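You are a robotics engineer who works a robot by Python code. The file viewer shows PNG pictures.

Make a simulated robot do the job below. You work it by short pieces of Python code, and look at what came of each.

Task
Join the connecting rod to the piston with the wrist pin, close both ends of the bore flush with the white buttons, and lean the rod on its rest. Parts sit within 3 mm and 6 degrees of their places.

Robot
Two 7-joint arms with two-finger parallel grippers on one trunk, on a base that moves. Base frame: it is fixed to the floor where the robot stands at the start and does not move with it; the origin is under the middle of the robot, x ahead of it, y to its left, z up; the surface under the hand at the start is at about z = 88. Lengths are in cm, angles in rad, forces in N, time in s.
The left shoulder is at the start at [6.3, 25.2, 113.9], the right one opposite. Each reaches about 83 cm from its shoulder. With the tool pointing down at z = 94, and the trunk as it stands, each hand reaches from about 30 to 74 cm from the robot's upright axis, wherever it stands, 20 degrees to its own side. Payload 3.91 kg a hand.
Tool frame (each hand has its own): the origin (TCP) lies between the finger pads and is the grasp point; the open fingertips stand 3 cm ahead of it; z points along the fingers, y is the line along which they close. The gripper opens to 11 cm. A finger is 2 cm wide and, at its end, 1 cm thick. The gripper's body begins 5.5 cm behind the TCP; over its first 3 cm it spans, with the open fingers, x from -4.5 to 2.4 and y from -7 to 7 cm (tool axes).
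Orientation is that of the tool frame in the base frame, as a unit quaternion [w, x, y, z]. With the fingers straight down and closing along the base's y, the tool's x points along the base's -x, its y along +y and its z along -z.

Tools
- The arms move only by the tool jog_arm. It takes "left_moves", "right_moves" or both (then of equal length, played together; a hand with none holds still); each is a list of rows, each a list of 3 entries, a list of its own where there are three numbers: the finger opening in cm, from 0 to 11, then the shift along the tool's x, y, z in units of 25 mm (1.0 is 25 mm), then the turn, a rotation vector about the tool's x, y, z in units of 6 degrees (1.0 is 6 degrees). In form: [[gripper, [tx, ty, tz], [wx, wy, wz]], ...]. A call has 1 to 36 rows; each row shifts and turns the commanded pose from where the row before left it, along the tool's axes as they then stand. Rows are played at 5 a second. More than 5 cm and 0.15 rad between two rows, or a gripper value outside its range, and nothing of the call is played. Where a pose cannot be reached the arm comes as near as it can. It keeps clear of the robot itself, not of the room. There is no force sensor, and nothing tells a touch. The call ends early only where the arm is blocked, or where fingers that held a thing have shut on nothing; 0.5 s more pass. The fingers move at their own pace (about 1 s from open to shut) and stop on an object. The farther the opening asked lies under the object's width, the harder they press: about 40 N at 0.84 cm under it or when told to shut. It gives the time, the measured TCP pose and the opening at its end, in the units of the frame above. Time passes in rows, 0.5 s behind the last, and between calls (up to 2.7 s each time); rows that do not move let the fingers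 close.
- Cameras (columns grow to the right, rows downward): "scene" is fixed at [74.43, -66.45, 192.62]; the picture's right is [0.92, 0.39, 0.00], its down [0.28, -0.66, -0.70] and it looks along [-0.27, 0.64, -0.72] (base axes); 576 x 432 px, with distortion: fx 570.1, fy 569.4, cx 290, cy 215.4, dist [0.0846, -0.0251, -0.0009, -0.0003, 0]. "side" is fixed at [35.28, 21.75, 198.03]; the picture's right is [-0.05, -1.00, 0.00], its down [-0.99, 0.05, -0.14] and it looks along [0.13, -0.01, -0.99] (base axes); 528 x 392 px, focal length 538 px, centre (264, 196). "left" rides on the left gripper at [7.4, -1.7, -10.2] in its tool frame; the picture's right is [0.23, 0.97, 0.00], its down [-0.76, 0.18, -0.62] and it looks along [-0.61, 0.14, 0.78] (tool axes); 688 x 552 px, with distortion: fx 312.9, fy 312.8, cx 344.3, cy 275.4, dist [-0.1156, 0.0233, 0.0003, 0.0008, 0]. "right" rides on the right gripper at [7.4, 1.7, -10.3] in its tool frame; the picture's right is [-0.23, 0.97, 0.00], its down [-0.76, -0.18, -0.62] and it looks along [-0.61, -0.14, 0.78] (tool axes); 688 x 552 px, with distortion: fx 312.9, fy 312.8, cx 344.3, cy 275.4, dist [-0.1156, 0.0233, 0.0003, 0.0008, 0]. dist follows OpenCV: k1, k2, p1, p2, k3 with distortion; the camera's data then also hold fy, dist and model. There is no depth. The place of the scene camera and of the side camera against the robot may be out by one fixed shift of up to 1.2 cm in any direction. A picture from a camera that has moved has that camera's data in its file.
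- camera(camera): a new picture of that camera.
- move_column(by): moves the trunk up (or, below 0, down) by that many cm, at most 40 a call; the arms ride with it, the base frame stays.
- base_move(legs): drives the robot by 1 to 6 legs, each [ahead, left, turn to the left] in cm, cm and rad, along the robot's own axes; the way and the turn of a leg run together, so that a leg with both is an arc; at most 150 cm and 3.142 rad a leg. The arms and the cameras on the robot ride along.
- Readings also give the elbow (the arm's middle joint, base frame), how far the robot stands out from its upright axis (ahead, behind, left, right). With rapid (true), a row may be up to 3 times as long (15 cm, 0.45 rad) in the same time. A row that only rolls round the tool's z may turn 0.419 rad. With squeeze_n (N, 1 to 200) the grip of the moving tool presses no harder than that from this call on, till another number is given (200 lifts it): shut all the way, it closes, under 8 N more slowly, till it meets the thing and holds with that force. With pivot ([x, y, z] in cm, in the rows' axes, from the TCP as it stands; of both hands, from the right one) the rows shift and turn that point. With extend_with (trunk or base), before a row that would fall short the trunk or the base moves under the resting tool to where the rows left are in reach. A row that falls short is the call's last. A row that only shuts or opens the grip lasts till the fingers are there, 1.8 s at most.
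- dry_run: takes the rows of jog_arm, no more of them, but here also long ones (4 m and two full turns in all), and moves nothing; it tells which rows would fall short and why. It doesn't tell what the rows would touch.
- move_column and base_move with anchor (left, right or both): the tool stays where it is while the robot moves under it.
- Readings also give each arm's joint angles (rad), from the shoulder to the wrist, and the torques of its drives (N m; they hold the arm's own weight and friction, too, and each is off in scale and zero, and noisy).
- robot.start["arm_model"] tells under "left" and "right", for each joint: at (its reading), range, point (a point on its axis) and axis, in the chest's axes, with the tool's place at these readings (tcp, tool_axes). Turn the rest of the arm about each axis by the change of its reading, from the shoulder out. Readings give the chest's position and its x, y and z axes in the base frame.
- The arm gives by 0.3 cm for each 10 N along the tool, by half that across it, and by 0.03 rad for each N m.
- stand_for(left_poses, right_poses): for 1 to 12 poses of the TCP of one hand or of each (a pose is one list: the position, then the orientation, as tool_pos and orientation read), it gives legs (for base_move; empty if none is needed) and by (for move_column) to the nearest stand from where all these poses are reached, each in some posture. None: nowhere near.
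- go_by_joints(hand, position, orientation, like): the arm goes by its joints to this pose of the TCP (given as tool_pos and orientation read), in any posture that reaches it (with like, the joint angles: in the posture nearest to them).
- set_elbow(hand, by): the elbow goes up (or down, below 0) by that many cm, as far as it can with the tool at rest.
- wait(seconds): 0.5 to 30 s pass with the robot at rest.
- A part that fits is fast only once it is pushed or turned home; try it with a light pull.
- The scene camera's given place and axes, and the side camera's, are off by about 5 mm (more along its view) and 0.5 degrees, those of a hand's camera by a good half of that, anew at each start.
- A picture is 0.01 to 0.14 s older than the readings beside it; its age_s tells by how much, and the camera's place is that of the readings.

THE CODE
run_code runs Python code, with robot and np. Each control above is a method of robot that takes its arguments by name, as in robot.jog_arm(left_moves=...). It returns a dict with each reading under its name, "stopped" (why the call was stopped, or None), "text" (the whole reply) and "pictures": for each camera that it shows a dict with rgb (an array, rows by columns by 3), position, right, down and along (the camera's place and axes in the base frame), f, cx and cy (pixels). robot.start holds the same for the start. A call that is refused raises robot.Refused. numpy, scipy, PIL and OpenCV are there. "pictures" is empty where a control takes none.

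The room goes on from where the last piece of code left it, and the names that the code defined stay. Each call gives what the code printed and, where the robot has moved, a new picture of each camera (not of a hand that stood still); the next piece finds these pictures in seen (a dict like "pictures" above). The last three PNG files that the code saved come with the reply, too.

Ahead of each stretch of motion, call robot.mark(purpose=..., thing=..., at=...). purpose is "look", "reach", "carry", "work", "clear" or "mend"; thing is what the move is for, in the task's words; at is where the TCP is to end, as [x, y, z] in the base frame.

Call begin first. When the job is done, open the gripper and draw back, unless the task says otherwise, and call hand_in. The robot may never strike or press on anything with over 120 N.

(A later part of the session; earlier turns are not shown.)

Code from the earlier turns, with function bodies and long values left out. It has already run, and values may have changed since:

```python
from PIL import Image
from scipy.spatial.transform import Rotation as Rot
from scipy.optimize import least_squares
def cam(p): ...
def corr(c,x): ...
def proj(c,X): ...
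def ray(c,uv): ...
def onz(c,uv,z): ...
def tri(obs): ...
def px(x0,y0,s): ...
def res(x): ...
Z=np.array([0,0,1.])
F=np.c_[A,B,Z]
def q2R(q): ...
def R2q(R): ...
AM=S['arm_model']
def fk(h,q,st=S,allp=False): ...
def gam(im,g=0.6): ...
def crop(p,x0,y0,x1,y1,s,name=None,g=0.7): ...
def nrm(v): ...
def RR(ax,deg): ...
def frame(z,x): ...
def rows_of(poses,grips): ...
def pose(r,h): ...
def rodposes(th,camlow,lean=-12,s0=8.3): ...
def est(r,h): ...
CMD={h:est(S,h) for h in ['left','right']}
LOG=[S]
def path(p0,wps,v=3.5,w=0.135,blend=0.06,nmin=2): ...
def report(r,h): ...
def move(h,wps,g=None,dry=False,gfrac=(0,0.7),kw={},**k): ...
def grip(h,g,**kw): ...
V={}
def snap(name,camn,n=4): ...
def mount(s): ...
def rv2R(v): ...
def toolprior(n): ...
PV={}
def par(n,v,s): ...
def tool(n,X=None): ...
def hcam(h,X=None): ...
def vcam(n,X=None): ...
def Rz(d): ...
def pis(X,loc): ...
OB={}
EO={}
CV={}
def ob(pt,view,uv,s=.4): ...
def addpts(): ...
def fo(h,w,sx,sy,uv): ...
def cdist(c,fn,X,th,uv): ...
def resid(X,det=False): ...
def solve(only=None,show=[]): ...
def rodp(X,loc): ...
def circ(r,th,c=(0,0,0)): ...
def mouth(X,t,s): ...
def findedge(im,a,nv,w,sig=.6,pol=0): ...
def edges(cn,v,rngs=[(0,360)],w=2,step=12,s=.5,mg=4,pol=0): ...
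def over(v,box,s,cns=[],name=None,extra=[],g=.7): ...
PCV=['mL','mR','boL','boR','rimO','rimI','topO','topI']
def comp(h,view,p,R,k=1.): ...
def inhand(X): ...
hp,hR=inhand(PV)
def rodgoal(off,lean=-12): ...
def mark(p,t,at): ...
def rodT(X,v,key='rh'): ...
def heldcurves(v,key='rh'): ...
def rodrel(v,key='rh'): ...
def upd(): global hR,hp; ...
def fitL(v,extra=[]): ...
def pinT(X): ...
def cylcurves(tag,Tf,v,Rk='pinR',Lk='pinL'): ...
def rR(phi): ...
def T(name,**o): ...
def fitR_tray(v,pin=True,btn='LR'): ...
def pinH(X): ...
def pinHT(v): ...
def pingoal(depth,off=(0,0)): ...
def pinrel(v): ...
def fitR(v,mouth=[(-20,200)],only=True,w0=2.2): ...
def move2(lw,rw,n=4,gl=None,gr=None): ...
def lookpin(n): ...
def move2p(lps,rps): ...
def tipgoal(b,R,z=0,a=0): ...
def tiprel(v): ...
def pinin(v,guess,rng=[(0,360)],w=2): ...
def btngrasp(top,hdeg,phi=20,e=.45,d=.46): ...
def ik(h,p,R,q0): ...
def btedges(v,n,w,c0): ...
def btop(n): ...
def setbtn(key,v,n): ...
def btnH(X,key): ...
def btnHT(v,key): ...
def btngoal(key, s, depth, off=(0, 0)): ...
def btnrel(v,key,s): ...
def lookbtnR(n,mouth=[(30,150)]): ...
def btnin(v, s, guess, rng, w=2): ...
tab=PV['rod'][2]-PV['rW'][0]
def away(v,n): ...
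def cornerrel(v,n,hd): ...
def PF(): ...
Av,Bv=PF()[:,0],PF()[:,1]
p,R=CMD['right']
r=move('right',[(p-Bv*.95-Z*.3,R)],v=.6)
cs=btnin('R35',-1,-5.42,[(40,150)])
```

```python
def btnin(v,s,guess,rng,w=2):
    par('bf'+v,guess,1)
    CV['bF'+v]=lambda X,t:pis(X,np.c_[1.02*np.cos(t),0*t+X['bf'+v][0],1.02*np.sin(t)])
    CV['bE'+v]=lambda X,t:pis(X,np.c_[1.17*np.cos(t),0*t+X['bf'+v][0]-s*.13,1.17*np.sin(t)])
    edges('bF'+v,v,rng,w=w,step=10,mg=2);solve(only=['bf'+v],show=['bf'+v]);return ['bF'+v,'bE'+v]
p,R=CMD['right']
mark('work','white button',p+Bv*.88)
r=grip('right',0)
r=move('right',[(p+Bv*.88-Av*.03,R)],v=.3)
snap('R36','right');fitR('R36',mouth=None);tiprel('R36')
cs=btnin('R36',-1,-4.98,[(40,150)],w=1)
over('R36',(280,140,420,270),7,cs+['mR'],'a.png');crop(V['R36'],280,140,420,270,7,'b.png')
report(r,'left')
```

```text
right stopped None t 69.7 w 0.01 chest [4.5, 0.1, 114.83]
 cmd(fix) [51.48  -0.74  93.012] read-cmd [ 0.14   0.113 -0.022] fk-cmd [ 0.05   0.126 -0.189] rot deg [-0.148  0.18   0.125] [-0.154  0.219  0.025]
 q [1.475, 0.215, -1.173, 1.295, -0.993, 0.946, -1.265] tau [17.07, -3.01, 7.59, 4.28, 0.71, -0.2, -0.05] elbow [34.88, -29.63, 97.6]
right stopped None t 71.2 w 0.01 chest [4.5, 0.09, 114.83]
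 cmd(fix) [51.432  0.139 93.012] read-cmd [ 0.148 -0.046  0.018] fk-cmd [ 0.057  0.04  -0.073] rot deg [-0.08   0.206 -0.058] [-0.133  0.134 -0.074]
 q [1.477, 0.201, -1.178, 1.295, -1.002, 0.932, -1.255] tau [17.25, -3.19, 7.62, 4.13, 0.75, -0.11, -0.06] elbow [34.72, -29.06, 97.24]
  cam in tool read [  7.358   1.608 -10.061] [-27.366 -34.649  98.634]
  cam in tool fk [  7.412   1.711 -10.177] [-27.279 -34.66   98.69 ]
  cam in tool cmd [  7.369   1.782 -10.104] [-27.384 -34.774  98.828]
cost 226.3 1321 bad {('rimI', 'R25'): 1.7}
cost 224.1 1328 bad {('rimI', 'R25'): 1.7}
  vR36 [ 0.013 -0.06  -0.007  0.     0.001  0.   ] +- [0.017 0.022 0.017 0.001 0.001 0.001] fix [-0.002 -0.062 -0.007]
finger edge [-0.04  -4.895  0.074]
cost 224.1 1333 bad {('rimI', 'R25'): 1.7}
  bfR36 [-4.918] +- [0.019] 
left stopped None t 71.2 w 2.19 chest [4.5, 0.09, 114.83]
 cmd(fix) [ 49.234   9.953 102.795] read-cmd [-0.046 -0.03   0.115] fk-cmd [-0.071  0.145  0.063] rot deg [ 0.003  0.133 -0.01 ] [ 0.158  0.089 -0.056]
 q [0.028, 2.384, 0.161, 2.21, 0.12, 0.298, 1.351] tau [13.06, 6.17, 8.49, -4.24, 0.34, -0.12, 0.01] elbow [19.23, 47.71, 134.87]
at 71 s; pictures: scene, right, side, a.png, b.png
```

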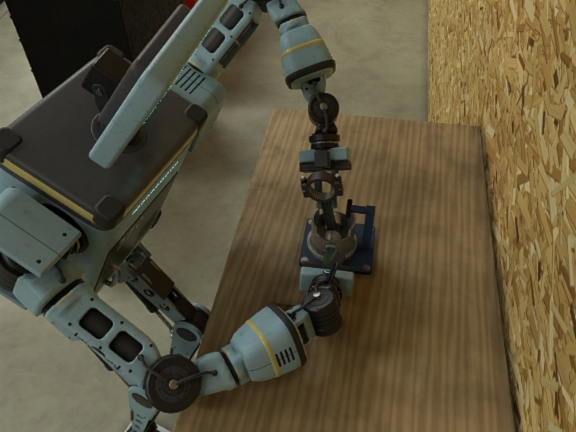

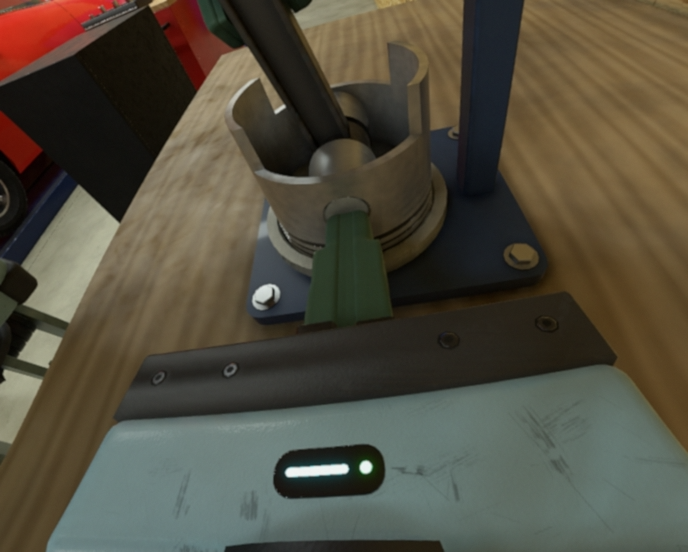

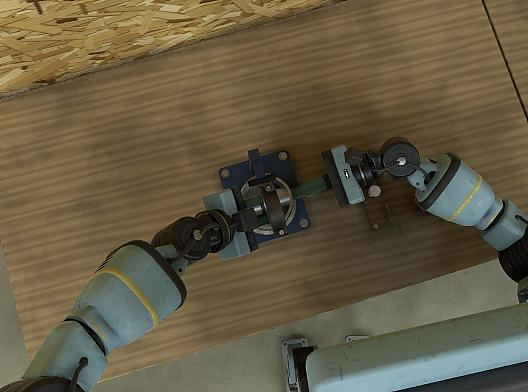

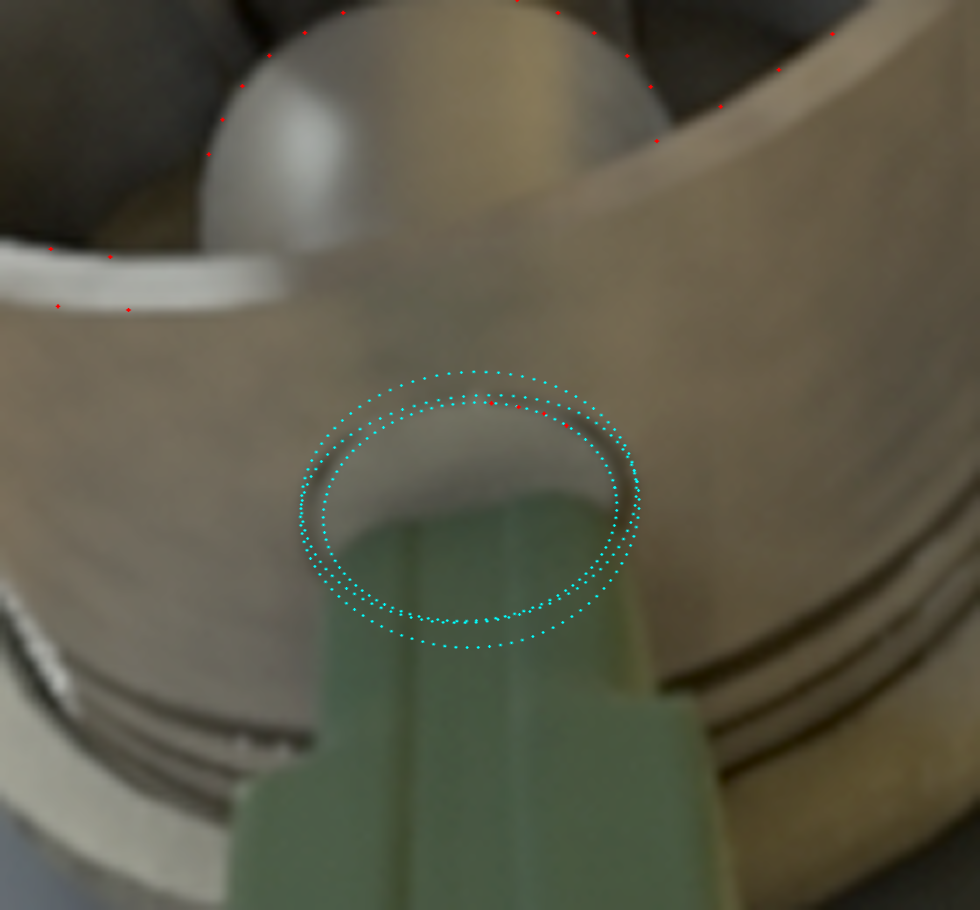

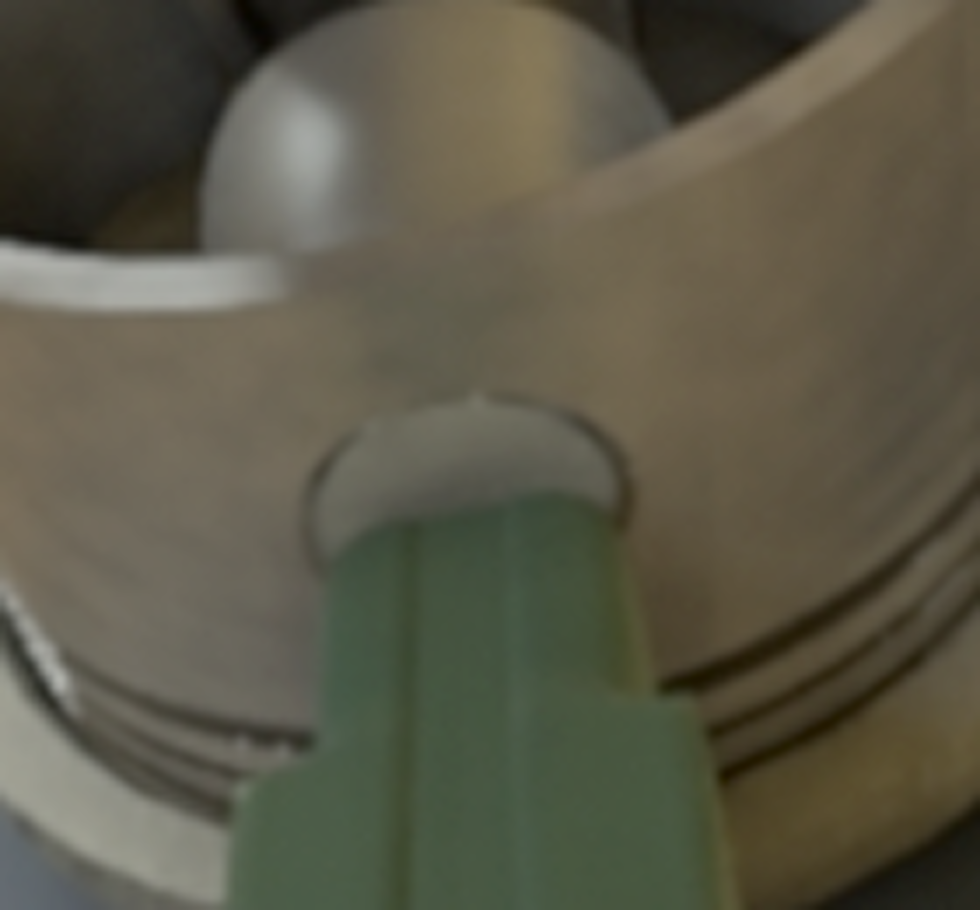

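```python
pl,Rl=CMD['left'];upd()
eye=pl+Rl@hp;axl=Rl@hR[:,2];print(eye@F,axl@F,PV['pis'][:3]@F)
def arc(p,R,c,ax,deg,n):
    return [(c+RR(ax,d)@(p-c),RR(ax,d)@R) for d in np.linspace(0,deg,n+1)[1:]]
park=arc(pl,Rl,eye,Bv,-22.7,6)
pk=park[-1];back=(pk[0]-pk[1][:,2]*5.5,pk[1])
def lR(phi):
    t=np.radians(phi);return frame(-Bv*np.cos(t)-Z*np.sin(t),Z)
for hd in [30,0,-30,-60,-90]:
    g=btngrasp(btop('L'),hd,15,.33,.32)
    ps=[CMD['left']]+park+[back,(g[0]+Z*18+Bv*15,g[1]),(g[0]+Z*4,g[1]),g,(g[0]+Z*18+Bv*15,g[1]),tipgoal(9,lR(15),5),tipgoal(5,lR(15),.3)]
    d=robot.dry_run(left_moves=rows_of(ps,[4]*20));print(hd,d['text'][:400],ik('left',*g,np.array(LOG[-1]['left_joint angles']))[0])
print(d.keys())
p,R=CMD['right']
print(robot.dry_run(right_moves=rows_of([CMD['right'],(p-Bv*3+Z*1.5,R),(p-Bv*32+Z*7-Av*5,R)],[0]*3))['text'])
```

```text
[51.356  8.085 92.983] [-0.01  1.   -0.  ] [51.384  8.168 93.052]
30 left hand would fall short: row 7, 9, 10, 11 (row 7: joint 4 at its end (1 is at the shoulder); short by 5.5 cm and 0.0 rad; another posture of the arm reaches the last pose; with extend_with the robot looks for a place from which the rows are in reach) [-1.152  2.566  1.526  1.835 -1.418  1.111  2.008]
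0 left hand would fall short: row 7, 8, 9, 10, 11 (row 7: joint 4 at its end (1 is at the shoulder); short by 5.5 cm and 0.0 rad; another posture of the arm reaches the last pose; with extend_with the robot looks for a place from which the rows are in reach) [-1.152  2.566  1.538  1.828 -1.397  1.189  1.492]
-30 left hand would fall short: row 7, 8, 9, 10, 11 (row 7: joint 4 at its end (1 is at the shoulder); short by 5.5 cm and 0.0 rad; another posture of the arm reaches the last pose; with extend_with the robot looks for a place from which the rows are in reach) [-1.152  2.566  1.55   1.848 -1.441  1.263  1.003]
-60 left hand would fall short: row 7, 8, 9, 10, 11, 12 (row 7: joint 4 at its end (1 is at the shoulder); short by 5.5 cm and 0.0 rad; another posture of the arm reaches the last pose; with extend_with the robot looks for a place from which the rows are in reach) [-1.152  2.566  1.559  1.889 -1.535  1.318  0.52 ]
-90 left hand would fall short: row 7, 8, 9, 10, 11, 12 (row 7: joint 4 at its end (1 is at the shoulder); short by 5.5 cm and 0.0 rad; another posture of the arm reaches the last pose; with extend_with the robot looks for a place from which the rows are in reach) [-1.152  2.566  1.56   1.941 -1.656  1.342  0.035]
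dict_keys(['stopped', 'text', 'left hand would fall short', 'pictures'])
every row is in reach
at 71 s; pictures: scene, side
```

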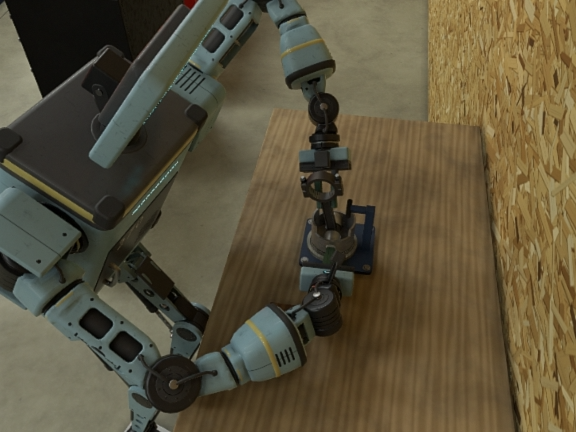

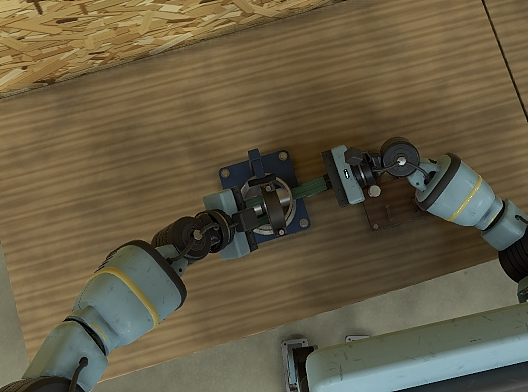

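```python
def ik2(h,p,R,q0,st,fix=None):
    rg=np.array(AM[h]['range'])
    def f(q):
        a,b=fk(h,q,st);return np.r_[a-p,20*Rot.from_matrix(b@R.T).as_rotvec(),.02*(q-q0),[30*(q[fix[0]]-fix[1])] if fix else []]
    s=least_squares(f,np.clip(q0,rg[:,0]+.01,rg[:,1]-.01),bounds=(rg[:,0],rg[:,1]));return s.x,np.linalg.norm(s.fun[:6])
def shifted(dx,dy):
    st=dict(LOG[-1]);st['chest position']=np.array(st['chest position'])+[dx,dy,0];return st
BEp=PV['pis'][:3]+RR(Bv,-35.5)@Z*14.45;print('big end',BEp)
def segd(a,b,c):
    t=np.clip((c-a)@(b-a)/((b-a)@(b-a)),0,1);return np.linalg.norm(a+t*(b-a)-c)
for dx,dy in [(0,-18),(0,-22),(0,-26)]:
    st=shifted(dx,dy);print('shift',dx,dy)
    for nm,g,q0 in [('pick0',btngrasp(btop('L'),0,15,.33,.32),[-.8,2.4,1.2,1.6,-1,1.3,1]),('pick-60',btngrasp(btop('L'),-60,15,.33,.32),[-.8,2.4,1.2,1.6,-1,1.3,0]),('ins',tipgoal(5,lR(15),.3),[-.6,2,.4,1.2,0,1.3,-2])]:
        for j1 in [-1.1,-.8,-.5,-.2]:
            q,e=ik2('left',*g,np.array(q0),st,(0,j1));pt=fk('left',q,st,True)[2]
            if e<.05: print('  ',nm,q,'elbow',pt[3],'forearm-bigend',round(segd(pt[4],pt[5],BEp),1))
print('no shift, other branch')
g=btngrasp(btop('L'),-90,15,.33,.32)
for j1 in [1.8,2.1,2.4,2.6]:
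    q,e=ik2('left',*g,np.array([2,.2,-1.7,1.7,-1.7,1.5,-.5]),LOG[-1],(0,j1));pt=fk('left',q,LOG[-1],True)[2];print(q,round(e,2),pt[3],round(segd(pt[4],pt[5],BEp),1))
for v in [Bv*4+Z*.5,Bv*5+Z*2,Bv*5+Z*4]:
    ps=[CMD['left']]+park+[(pk[0]+v,pk[1])];print(robot.dry_run(left_moves=rows_of(ps,[4]*20))['text'][:200])
q=np.array(LOG[-1]['left_joint angles'])
for w in park:
    q,e=ik2('left',*w,q,LOG[-1]);print(q,e)
```

```text
big end [ 39.86   17.991 104.816]
shift 0 -18
   pick0 [-1.1    2.545  1.485  1.603 -1.32   1.575  1.236] elbow [ 35.496  23.523 113.879] forearm-bigend 9.0
   ins [-1.1    1.743  1.044  1.318 -0.023  1.324 -2.033] elbow [ 14.552  39.632 112.476] forearm-bigend 27.7
   ins [-0.8    1.796  0.641  1.318  0.102  1.327 -2.121] elbow [ 15.768  39.327 114.409] forearm-bigend 27.5
shift 0 -22
   pick0 [-1.1    2.452  1.485  1.626 -1.329  1.592  1.169] elbow [ 33.866  22.158 113.868] forearm-bigend 8.8
   pick0 [-0.8    2.528  1.045  1.626 -1.081  1.341  1.073] elbow [ 34.1    20.341 121.167] forearm-bigend 14.3
   pick-60 [-1.1    2.54   1.486  1.661 -1.507  1.743  0.256] elbow [ 35.422  19.654 113.88 ] forearm-bigend 10.3
   ins [-1.1    1.787  0.996  1.136  0.021  1.469 -2.071] elbow [ 15.895  35.254 112.363] forearm-bigend 26.3
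   ins [-0.8    1.868  0.523  1.136  0.21   1.482 -2.19 ] elbow [ 17.719  34.675 114.823] forearm-bigend 25.8
shift 0 -26
   pick0 [-1.1    2.365  1.486  1.634 -1.338  1.611  1.093] elbow [ 32.131  20.472 113.856] forearm-bigend 8.8
   pick0 [-0.8    2.436  1.046  1.634 -1.114  1.376  1.009] elbow [ 32.489  18.907 120.657] forearm-bigend 14.0
   pick-60 [-1.1    2.444  1.486  1.688 -1.527  1.748  0.186] elbow [ 33.716  18.376 113.868] forearm-bigend 10.5
   pick-60 [-0.8    2.517  1.06   1.688 -1.309  1.485  0.145] elbow [ 33.929  16.622 121.154] forearm-bigend 15.7
   ins [-1.1    1.871  0.879  0.902  0.126  1.639 -2.132] elbow [ 18.357  30.394 112.098] forearm-bigend 23.8
no shift, other branch
[ 1.8   -0.034 -1.32   1.283 -1.893  2.006 -0.076] 0.0 [ 38.713  21.241 106.945] 7.6
[ 2.1   -0.022 -1.744  1.283 -1.468  1.685 -0.039] 0.0 [ 39.457  21.587 115.58 ] 12.0
[ 2.4   -0.148 -2.186  1.283 -1.012  1.354 -0.152] 0.0 [ 37.318  17.969 123.94 ] 18.3
[ 2.6   -0.344 -2.534  1.283 -0.56   1.143 -0.374] 0.0 [ 33.578  12.452 128.321] 22.5
every row is in reach
every row is in reach
every row is in reach
[0.04  2.358 0.161 2.264 0.095 0.207 1.319] 4.317437457603673e-06
[0.053 2.334 0.154 2.318 0.067 0.12  1.287] 4.186013013389596e-06
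[0.061 2.308 0.147 2.37  0.036 0.032 1.255] 4.2320534955175186e-06
[ 0.062  2.282  0.141  2.419  0.001 -0.057  1.221] 4.315598741977811e-06
[ 0.056  2.256  0.136  2.466 -0.038 -0.148  1.187] 4.452455355409634e-06
[ 0.041  2.23   0.132  2.509 -0.082 -0.239  1.152] 4.663527284303872e-06
at 71 s; pictures: scene, side
```

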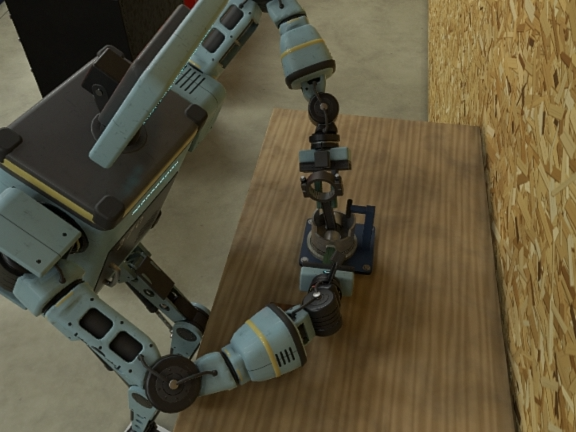

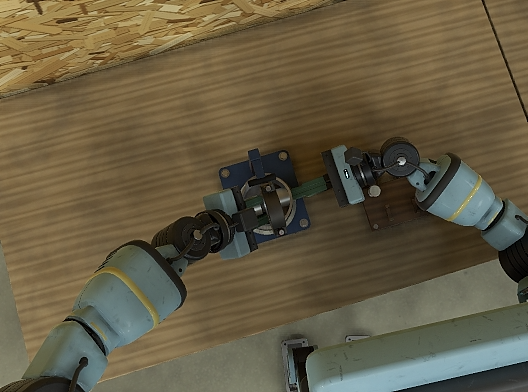

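```python
print('table edge',onz(vcam('S25'),[(170,358),(300,320),(420,286)],88.1)@F)
from scipy.spatial import cKDTree
def boxpts(x,y,z,d=.7):
    g=[np.linspace(a,b,max(2,int((b-a)/d)+1)) for a,b in (x,y,z)];return np.stack(np.meshgrid(*g),-1).reshape(-1,3)
def sph(c,r,n=300):
    k=np.arange(n)+.5;ph=np.arccos(1-2*k/n);th=np.pi*(1+5**.5)*k;return np.array(c)+r*np.c_[np.cos(th)*np.sin(ph),np.sin(th)*np.sin(ph),np.cos(ph)]
def handpts(h,P_,w):
    s=-1 if h=='left' else 1
    L=np.vstack([boxpts((-1,1),(w/2,w/2+1.5),(-5.5,3)),boxpts((-1,1),(-w/2-1.5,-w/2),(-5.5,3)),boxpts((-4.5,2.4),(-6,6),(-11.5,-5.5)),sph((0,0,-19),5.3),sph((0,0,-13),4),sph((8.3,1.9*s,-11.3),2.2)])
    return L@P_[1].T+P_[0]
def scenepts(lean):
    Rr=RR(Bv,lean)@PF();c=PV['pis'][:3]
    rod=np.vstack([boxpts((-1.1,1.1),(-.8,.8),(0,11)),boxpts((-4.4,4.4),(-1.2,1.2),(11.5,18))])@Rr.T+c
    ps=np.vstack([circ(5.05,np.linspace(0,6.3,60),(0,0,z)) for z in np.linspace(-4,4.5,12)])+c
    return np.vstack([rod,ps,boxpts((7,9),(-1,1),(-4,9.2))@F.T+c,boxpts((2.6,9),(-2.6,2.6),(7.7,9))@F.T+c])
def ferry(top,yawd=0,phi=35):
    R=Rz(yawd)@rR(phi);return top-Z*.92-R@[-1,0,3],R
obst=cKDTree(np.vstack([scenepts(-12),handpts('left',CMD['left'],2.2)]))
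drop=F@[39,22,tab+1.19]
gA=ferry(btop('L'),0);gB=ferry(drop,-18)
p,R=CMD['right']
w1=[(p-Bv*3+Z*.6,R),(gA[0]-Bv*1+Z*3,gA[1]),gA]
w2=[(gA[0]+Z*2.5,gA[1]),ferry(F@[37.5,0,92.5],-12),ferry(drop+Z*2.5-Av*.3,-18),gB]
def lugs(lean,phi=20,b=.55,s=14.45):
    M=RR(Bv,lean);R=M@rR(phi);return PV['pis'][:3]+M@Z*s+Bv*b-R@[0,0,3],R
gC=lugs(-12)
w3=[ferry(drop+Z*2.5-Bv*2-Av*.5,-18),ferry(F@[38,0,101],-10),(gC[0]-Bv*6,gC[1]),gC]
st0=CMD['right']
for w in [w1,w2,w3]:
    ps=path(st0,w,blend=.04);st0=w[-1]
    print([round(obst.query(handpts('right',q,3.4))[0].min(),1) for q in ps],round(min(handpts('right',q,3.4)[:,2].min() for q in ps),2))
print(robot.dry_run(right_moves=rows_of([CMD['right']]+w1+w2+w3,[3.4]*8+[11]*3))['text'])
```

```text
table edge [[ 27.808  35.08   88.1  ]
 [ 27.385   8.331  88.1  ]
 [ 26.785 -16.768  88.1  ]]
[np.float64(0.3), np.float64(1.2), np.float64(3.3), np.float64(6.4), np.float64(9.7), np.float64(13.0), np.float64(16.0), np.float64(15.9), np.float64(15.6)] 89.37
[np.float64(15.6), np.float64(15.4), np.float64(14.6), np.float64(12.6), np.float64(10.6), np.float64(9.0), np.float64(8.1), np.float64(7.3), np.float64(5.9), np.float64(5.1), np.float64(3.8), np.float64(2.5), np.float64(1.4), np.float64(1.4), np.float64(1.5), np.float64(1.5)] 88.37
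[np.float64(1.5), np.float64(1.5), np.float64(1.4), np.float64(1.2), np.float64(2.4), np.float64(2.9), np.float64(4.8), np.float64(5.2), np.float64(5.9), np.float64(6.1), np.float64(5.1), np.float64(4.5), np.float64(3.6), np.float64(1.2), np.float64(0.3), np.float64(0.2)] 88.37
every row is in reach
at 71 s; pictures: scene, side
```

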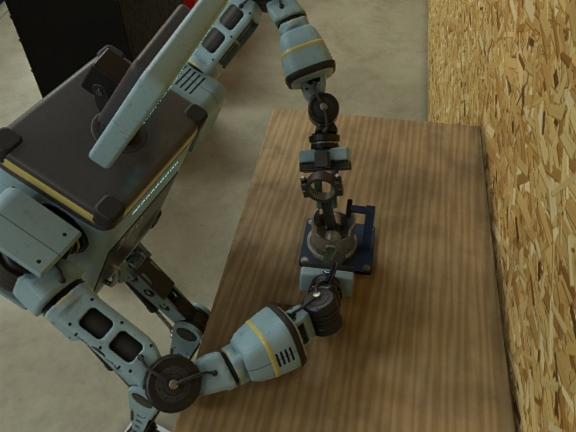

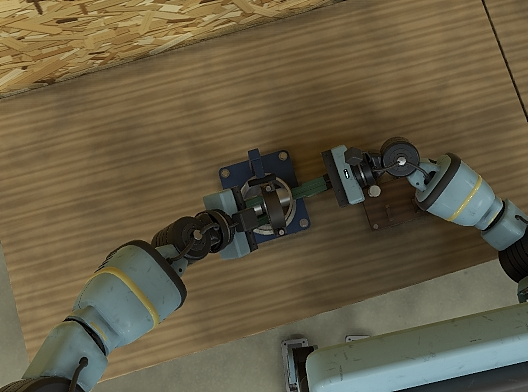

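```python
tray=np.vstack([boxpts((40.9,44.5),(-15.6,-14.5),(89,90.3),.4),boxpts((40.9,44.5),(-21.1,-20.1),(89,90.3),.4),boxpts((39.7,49),(-25,-10.8),(88.5,89.1)),boxpts((44.4,61.2),(.6,15.6),(88.5,89.6))])@F.T
btnpts=boxpts((46.5,48.8),(-14.8,-12.5),(89.1,90.3),.3)@F.T
obst=cKDTree(np.vstack([scenepts(-12),handpts('left',CMD['left'],2.2)]));ob2=cKDTree(np.vstack([tray,btnpts]));ob3=cKDTree(tray)
def clr(tree,h,ps,w): return np.array([round(tree.query(handpts(h,q,w))[0].min(),1) for q in ps])
for a,b,ph,yw in [(37,21,30,-20),(37,18,30,-20),(36,20,30,-15),(37,21,27,-15)]:
    d=F@[a,b,tab+1.19];print(a,b,ph,yw,clr(obst,'right',[ferry(d,yw,ph),ferry(d+Z*2,yw,ph),ferry(d+Z*2-Bv*5,yw,ph)],3.4),handpts('right',ferry(d,yw,ph),3.4)[144:,2].min())
drop=F@[36.5,20,tab+1.19];PH=30;YW=-17
gA=ferry(btop('L'),0,PH);gB=ferry(drop,YW,PH)
w1=[(p-Bv*3+Z*1.0,R),(gA[0]+Bv*2+Z*3.5,gA[1]),(gA[0]+Z*2.2,gA[1])]
w2=[(gA[0]+Z*3,gA[1]),ferry(F@[36,-2,92.5],-12,PH),ferry(drop+Z*2-Av*.3,YW,PH),gB]
gC=lugs(-12,PH)
w3=[ferry(drop+Z*2-Bv*2-Av*.7,YW,PH),ferry(F@[36,4,96],-12,PH),ferry(F@[40,-2,104],-6,PH),(gC[0]-Bv*6,gC[1])]
ps=path(CMD['right'],w1,blend=.04);print(clr(ob2,'right',ps,3.4))
ps=path(gA,w2,blend=.04);print(clr(obst,'right',ps,2.4),clr(ob3,'right',ps,2.4))
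ps=path(gB,w3,blend=.04);print(clr(obst,'right',ps,3.4),clr(obst,'right',ps,11))
print('at lugs vs left hand',clr(cKDTree(handpts('left',CMD['left'],2.2)),'right',[gC],11),clr(cKDTree(handpts('left',CMD['left'],2.2)),'right',[gC],8.8))
print(robot.dry_run(right_moves=rows_of([CMD['right']]+w1+[gA]+w2+w3+[gC],[3.4]*10+[11]*3))['text'])
pl,Rl=CMD['left']
for hd in [45,20,0]:
    g=btngrasp(drop,hd,15,.33,.32)
    wl=[(pl+Bv*5+Z*.5,Rl),(g[0]+Z*3,g[1]),g,(g[0]+Z*3,g[1]),tipgoal(9,lR(15),.8),tipgoal(5,lR(15),.3)]
    print(hd,robot.dry_run(left_moves=rows_of([CMD['left']]+wl,[3.4]*20))['text'][:300])
    q=np.array(LOG[-1]['left_joint angles'])
    for i,w in enumerate(path(CMD['left'],wl,blend=0)):
        q,e=ik2('left',*w,q,LOG[-1])
        if i%4==0: print('   ',q,round(e,2))
```

```text
37 21 30 -20 [4.3 3.9 4.5] 88.37082586583527
37 18 30 -20 [4.9 4.  5.7] 88.37082586583527
36 20 30 -15 [4.7 4.2 5.2] 88.37082586583527
37 21 27 -15 [4.1 3.5 4.6] 88.37082586583527
[1.5 1.5 1.6 1.8 2.8 3.1 2.  1.4]
[15.7 15.7 15.2 13.6 12.1 11.  10.6 10.2  8.8  7.7  7.4  6.2  5.   4.3  4.4  4.5] [0.3 0.6 2.  3.1 3.5 2.8 2.7 3.7 4.3 5.8 5.7 5.3 5.3 5.2 4.8 4.6]
[4.5 4.6 4.7 5.5 6.2 7.  7.3 7.2 6.8 7.6 6.7 5.1 4.2 3.8] [4.5 4.6 4.7 4.5 3.6 3.4 4.1 4.6 6.1 7.7 7.  5.4 4.3 3.9]
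at lugs vs left hand [2.3] [2.3]
every row is in reach
45 every row is in reach
    [0.021 2.382 0.168 2.209 0.121 0.292 1.35 ] 0.0
    [ 0.168  2.386 -0.053  2.226 -0.022  0.484  1.257] 0.0
    [ 0.119  2.566 -0.078  2.363 -0.364  0.531  1.242] 0.0
    [ 0.099  2.543 -0.039  2.448 -0.753  0.505  1.414] 0.0
    [ 0.156  2.493 -0.172  2.501 -1.085  0.199  1.183] 0.0
    [ 0.193  2.292 -0.303  2.462 -1.416  0.003  0.87 ] 0.0
    [ 0.738  1.741 -0.69   2.301 -0.969  0.317 -0.293] 0.0
    [ 0.937  1.566 -0.885  2.036 -0.362  0.59  -1.394] 0.0
    [ 0.995  1.34  -0.858  1.837 -0.417  0.831 -1.665] 0.0
20 every row is in reach
    [0.021 2.382 0.168 2.209 0.121 0.292 1.35 ] 0.0
    [ 0.153  2.353 -0.026  2.195 -0.027  0.513  1.232] 0.0
    [ 0.102  2.486 -0.027  2.247 -0.265  0.648  1.042] 0.0
    [ 0.024  2.566  0.062  2.389 -0.726  0.677  1.117] 0.0
    [ 0.087  2.469  0.012  2.432 -0.944  0.548  1.018] 0.0
    [ 0.192  2.241 -0.145  2.442 -1.239  0.343  0.68 ] 0.0
    [ 0.49   1.797 -0.399  2.318 -1.127  0.416 -0.12 ] 0.0
    [ 0.722  1.572 -0.639  2.057 -0.5    0.598 -1.266] 0.0
    [ 0.809  1.289 -0.62   1.836 -0.527  0.866 -1.576] 0.0
0 every row is in reach
    [0.021 2.382 0.168 2.209 0.121 0.292 1.35 ] 0.0
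    [ 0.145  2.334 -0.011  2.18  -0.025  0.522  1.222] 0.0
    [ 0.084  2.417  0.018  2.184 -0.252  0.707  0.999] 0.0
    [ 0.028  2.557  0.056  2.276 -0.494  0.74   0.82 ] 0.0
    [-0.048  2.555  0.151  2.374 -0.849  0.758  0.93 ] 0.0
    [ 0.102  2.336  0.021  2.425 -1.129  0.561  0.665] 0.0
    [ 0.276  1.939 -0.159  2.36  -1.233  0.493  0.11 ] 0.0
    [ 0.588  1.631 -0.479  2.141 -0.735  0.56  -0.946] 0.0
    [ 0.65   1.286 -0.427  1.812 -0.546  0.942 -1.567] 0.0
at 71 s; pictures: scene, side
```

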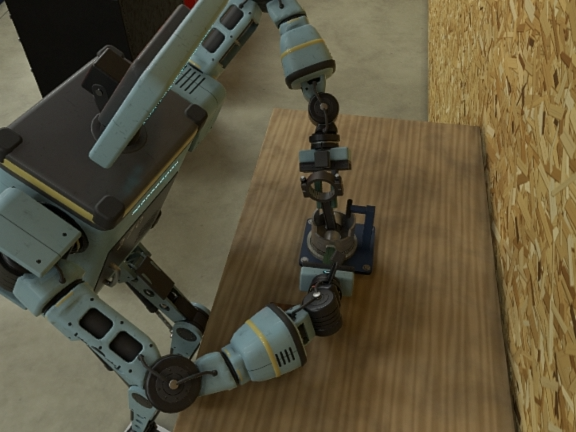

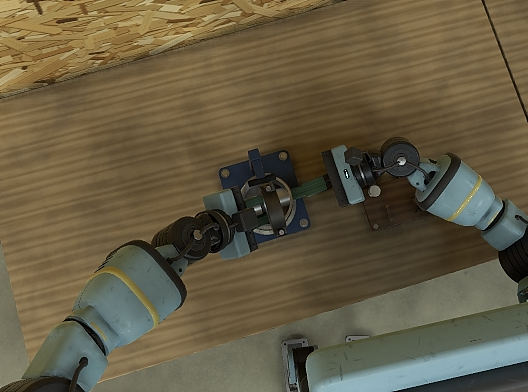

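```python
EO.clear();OB.clear()
mark('reach','white button',gA[0])
r=move('right',w1,g=3.4,gfrac=(.25,.7),blend=.04,v=2.6)
snap('R37','right');par('vR37',np.zeros(6),np.r_[[.06]*3,[.0012]*3])
for w in [2.5,1.2]:
    btedges('R37','L',w,away('R37','L'));solve(only=['vR37'],show=['vR37'])
over('R37',(230,0,530,290),3,['btL','bbL','mR'],'a.png');
```

```text
right stopped None t 73.6 w 3.47 chest [4.63, -0.01, 114.71]
 cmd(fix) [ 47.682 -15.74   93.936] read-cmd [ 0.088 -0.16  -0.046] fk-cmd [ 0.052 -0.138  0.028] rot deg [-0.117 -0.114 -0.042] [-0.07  -0.059 -0.149]
 q [1.576, 0.611, -1.206, 1.583, -1.033, 1.087, -1.143] tau [17.0, 0.53, 8.65, 2.66, 0.64, -0.28, 0.02] elbow [32.81, -42.04, 102.06]
  cam in tool read [  7.367   1.602 -10.152] [-27.497 -34.512  98.842]
  cam in tool fk [  7.303   1.636 -10.127] [-27.517 -34.568  98.715]
  cam in tool cmd [  7.27    1.661 -10.257] [-27.685 -34.495  98.787]
cost 50.7 428 bad {}
  vR37 [-0.031  0.055  0.009  0.     0.     0.   ] +- [0.014 0.021 0.045 0.001 0.001 0.001] fix [-0.017  0.061  0.009]
cost 50.8 428 bad {}
  vR37 [-0.032  0.056  0.003  0.     0.     0.   ] +- [0.014 0.021 0.044 0.001 0.001 0.001] fix [-0.017  0.062  0.003]
at 74 s; pictures: scene, right, side, a.png
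```

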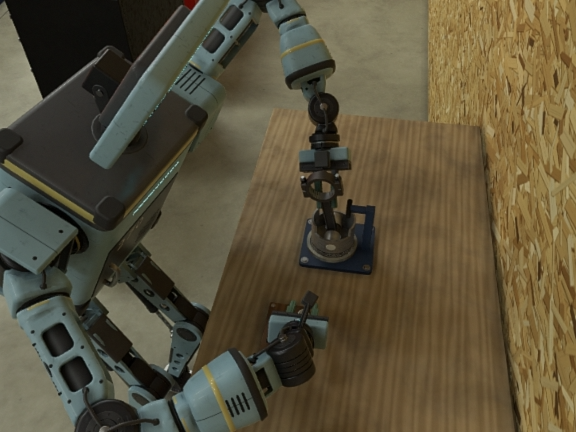

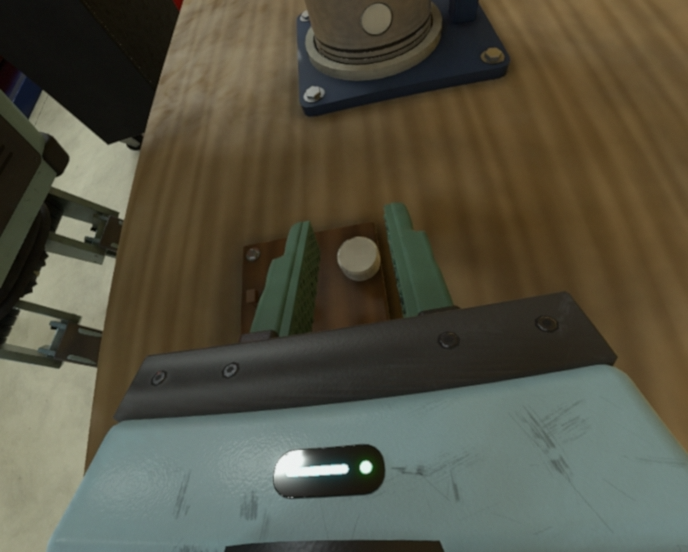

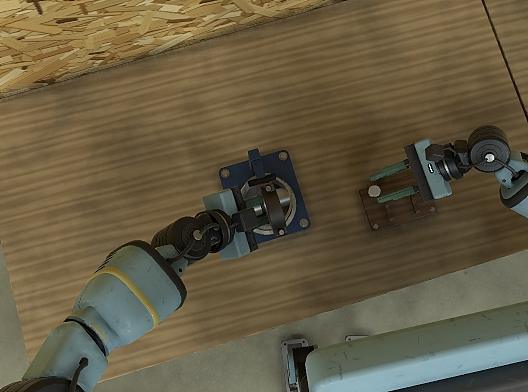

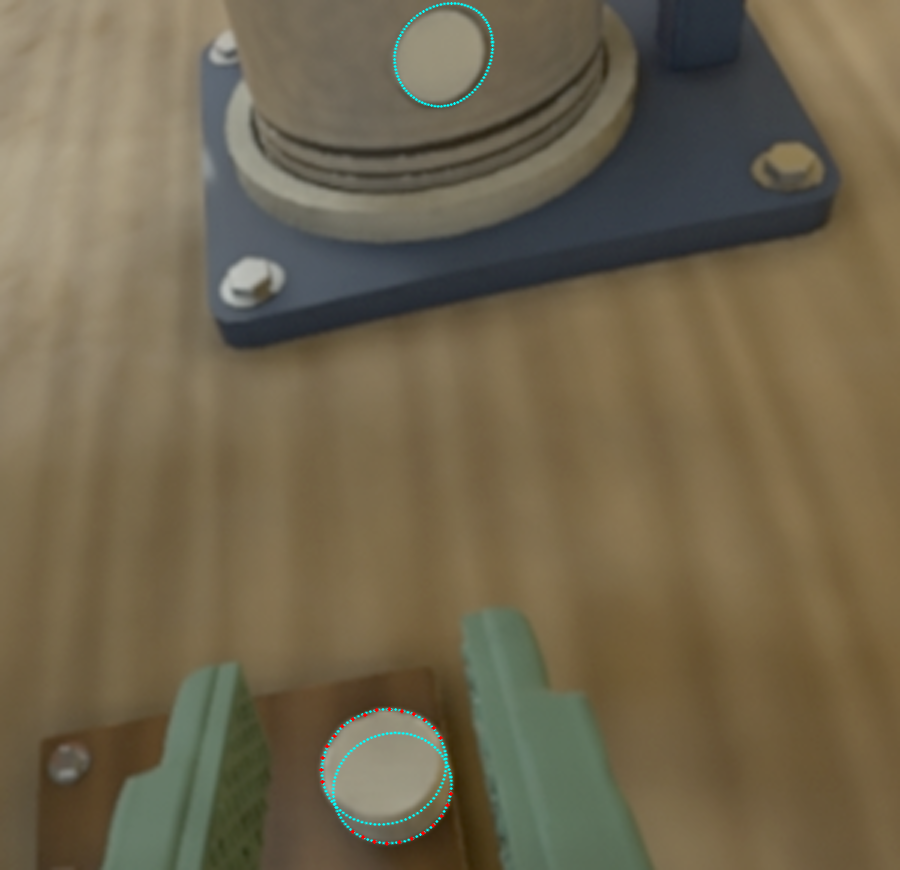

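```python
r=move('right',[comp('right','R37',gA[0]+Z*.08,gA[1])],v=1.2)
r=grip('right',0)
snap('R38','right');tt,Rt=tool('R38');rel=Rt.T@(btop('L')-tt);print('rel',rel,(tt+Rt@[-1,0,3]-btop('L'))@F)
assert 2.0<r['right_gripper_width']<2.5
YW=-19;drop=F@[37,20.5,tab+1.19]
RB=Rz(YW)@Rt;gB=(drop+Z*.1-RB@rel,RB)
p,R=CMD['right']
w2=[(p+Z*3,R),ferry(F@[36,-2,92.5],-12,PH),(gB[0]+Z*2-Av*.3-Bv*.5,RB),(gB[0]+Z*.5,RB)]
mark('carry','white button',gB[0])
r=move('right',w2,blend=.04,v=3)
snap('R39','right');tt,Rt=tool('R39');print('bottom above table',(tt+Rt@rel)[2]-1.19-tab)
report(r,'left')
```

```text
right stopped None t 74.7 w 3.47 chest [4.64, -0.01, 114.71]
 cmd(fix) [ 47.664 -15.675  91.867] read-cmd [ 0.1   -0.079  0.023] fk-cmd [ 0.103 -0.078 -0.042] rot deg [-0.191 -0.07  -0.079] [-0.111 -0.169 -0.3  ]
 q [1.541, 0.6, -1.213, 1.559, -1.045, 1.075, -1.182] tau [16.53, 0.61, 8.9, 3.06, 0.68, -0.23, -0.02] elbow [32.51, -41.75, 100.82]
right stopped None t 76.0 w 2.18 chest [4.64, -0.01, 114.71]
 cmd(fix) [ 47.664 -15.675  91.867] read-cmd [ 0.016 -0.09  -0.107] fk-cmd [ 0.042 -0.06  -0.039] rot deg [-0.12  -0.067 -0.264] [-0.146 -0.037 -0.213]
 q [1.541, 0.6, -1.213, 1.56, -1.045, 1.077, -1.18] tau [16.26, 1.6, 8.59, 3.17, 0.7, -0.28, -0.01] elbow [32.51, -41.75, 100.82]
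  cam in tool read [  7.496   1.645 -10.114] [-27.459 -34.581  98.802]
  cam in tool fk [  7.417   1.608 -10.11 ] [-27.478 -34.512  98.827]
  cam in tool cmd [  7.377   1.623 -10.13 ] [-27.732 -34.474  98.954]
rel [-0.266  0.021  2.525] [-0.022  0.043 -0.873]
right stopped None t 79.8 w 2.18 chest [4.49, 0.04, 114.88]
 cmd(fix) [36.346 18.553 91.385] read-cmd [ 0.187  0.026 -0.105] fk-cmd [0.068 0.171 0.047] rot deg [-0.122  0.051  0.102] [-0.146 -0.084  0.137]
 q [1.412, -0.077, -1.478, 1.798, -2.484, 0.819, 0.361] tau [11.83, -6.3, 7.93, 5.09, -0.15, -0.73, -0.05] elbow [33.33, -19.72, 94.84]
  cam in tool read [  7.51    1.535 -10.148] [-27.343 -34.553  98.746]
  cam in tool fk [  7.327   1.717 -10.156] [-27.302 -34.644  98.857]
  cam in tool cmd [  7.485   1.716 -10.004] [-27.403 -34.713  98.652]
bottom above table 0.5491893529384413
left stopped None t 79.8 w 2.19 chest [4.49, 0.04, 114.88]
 cmd(fix) [ 49.234   9.953 102.795] read-cmd [-0.046 -0.03   0.125] fk-cmd [-0.08   0.092  0.166] rot deg [ 0.003  0.133 -0.01 ] [ 0.133  0.012 -0.057]
 q [0.03, 2.384, 0.161, 2.21, 0.12, 0.298, 1.351] tau [12.82, 6.22, 8.49, -4.27, 0.34, -0.07, 0.03] elbow [19.27, 47.6, 135.05]
at 80 s; pictures: scene, right, side
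```

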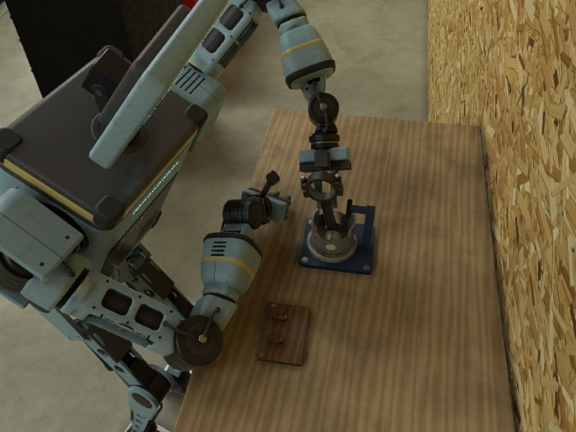

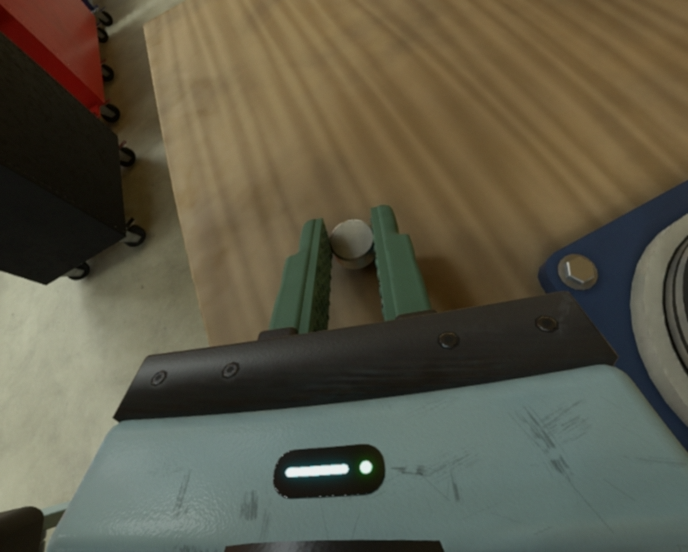

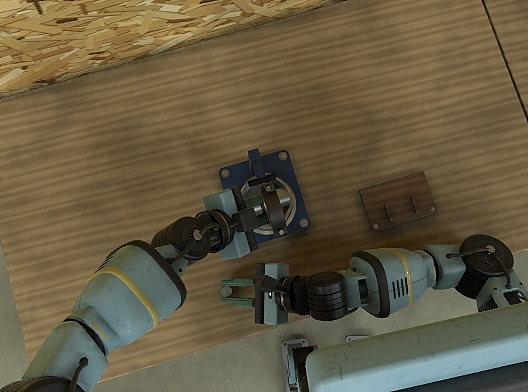

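```python
p,R=CMD['right']
r=move('right',[(p-Z*.52,R)],v=.4)
r=grip('right',3.8)
snap('R40','right')
PV['pbtF']=tool('R40')[0]+tool('R40')[1]@rel;PV['pbtF'][2]=89.17;par('pbtF',PV['pbtF'],[.3,.3,.03])
p,R=CMD['right'];gC=lugs(-12,PH)
w3=[(p+Z*3-Bv*1.5-Av*.6,R),ferry(F@[36,5,97],-13,PH),ferry(F@[40,-2,104],-6,PH),(gC[0]-Bv*5.5,gC[1])]
ps=path(CMD['right'],w3,blend=.04,v=3);print(clr(obst,'right',ps,3.8),clr(obst,'right',ps,11))
assert clr(obst,'right',ps,11).min()>2.5
mark('reach','connecting rod',gC[0])
r=move('right',w3,g=11,gfrac=(.3,.9),blend=.04,v=3)
snap('R41','right');snap('L41','left');snap('S41','side');snap('C41','scene')
fitL('L41',[(42,70)]);rodrel('L41');HC=heldcurves('L41')
over('R41',(200,100,520,400),3,HC+PCV,'a.png');
Image.fromarray(np.hstack([over('S41',(180,260,260,320),7,['btF']),over('S41',(230,170,310,230),7,HC)])).save('b.png')
```

```text
right stopped None t 81.0 w 2.18 chest [4.49, 0.04, 114.88]
 cmd(fix) [36.346 18.553 90.865] read-cmd [ 0.148  0.076 -0.135] fk-cmd [-0.042  0.112 -0.021] rot deg [-0.122  0.051  0.102] [-0.044  0.182  0.214]
 q [1.401, -0.072, -1.484, 1.794, -2.487, 0.808, 0.356] tau [12.19, -7.16, 7.84, 3.96, -0.08, -0.61, -0.07] elbow [33.15, -19.97, 94.54]
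right stopped None t 81.6 w 3.83 chest [4.5, 0.04, 114.87]
 cmd(fix) [36.346 18.553 90.865] read-cmd [ 0.199  0.074 -0.165] fk-cmd [ 0.113  0.091 -0.036] rot deg [-0.122  0.051  0.102] [-0.094  0.003  0.17 ]
 q [1.403, -0.072, -1.484, 1.791, -2.487, 0.806, 0.354] tau [12.37, -7.16, 8.04, 4.62, -0.21, -0.67, 0.0] elbow [33.15, -19.97, 94.54]
  cam in tool read [  7.338   1.61  -10.285] [-27.224 -34.524  98.696]
  cam in tool fk [  7.238   1.699 -10.207] [-27.273 -34.542  98.767]
  cam in tool cmd [  7.286   1.788 -10.069] [-27.284 -34.683  98.602]
[4.2 4.1 4.1 4.1 5.1 5.2 6.4 6.8 6.9 6.2 6.4 7.3 7.1 5.8 4.4 3.6 3.3] [4.2 4.1 4.1 4.1 4.2 3.5 3.2 3.5 4.  4.9 6.1 7.4 7.3 6.1 4.7 3.7 3.4]
right stopped None t 85.3 w 11.01 chest [4.5, 0.04, 114.88]
 cmd(fix) [ 48.218   0.556 108.653] read-cmd [-0.128 -0.    -0.123] fk-cmd [-0.106  0.05   0.097] rot deg [ 0.101  0.095 -0.037] [ 0.154  0.257 -0.009]
 q [1.799, 0.272, -1.148, 1.662, -1.34, 0.963, -0.707] tau [17.41, -0.72, 9.16, 1.69, 0.34, -0.63, 0.05] elbow [38.48, -31.41, 107.32]
  cam in tool read [  7.532   1.834 -10.277] [-27.245 -34.607  98.791]
  cam in tool fk [  7.34    1.732 -10.21 ] [-27.396 -34.529  98.693]
  cam in tool cmd [  7.432   1.696 -10.241] [-27.14  -34.574  98.91 ]
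  cam in tool read [  7.423  -1.656 -10.144] [-32.413 -25.725  73.773]
  cam in tool fk [  7.392  -1.656 -10.007] [-32.483 -25.797  73.604]
  cam in tool cmd [  7.313  -1.67  -10.213] [-32.34  -25.758  73.661]
cost 60.2 477 bad {}
cost 66.9 491 bad {}
  vL41 [ 0.063  0.064  0.    -0.001  0.001  0.   ] +- [0.009 0.015 0.013 0.001 0.001 0.001] fix [0.076 0.047 0.   ]
eye rel bore [-0.01  -0.043  0.013] axis [0.009 1.    0.001] len [ 0.205 -0.001 -0.979]
at 85 s; pictures: scene, right, side, a.png, b.png
```

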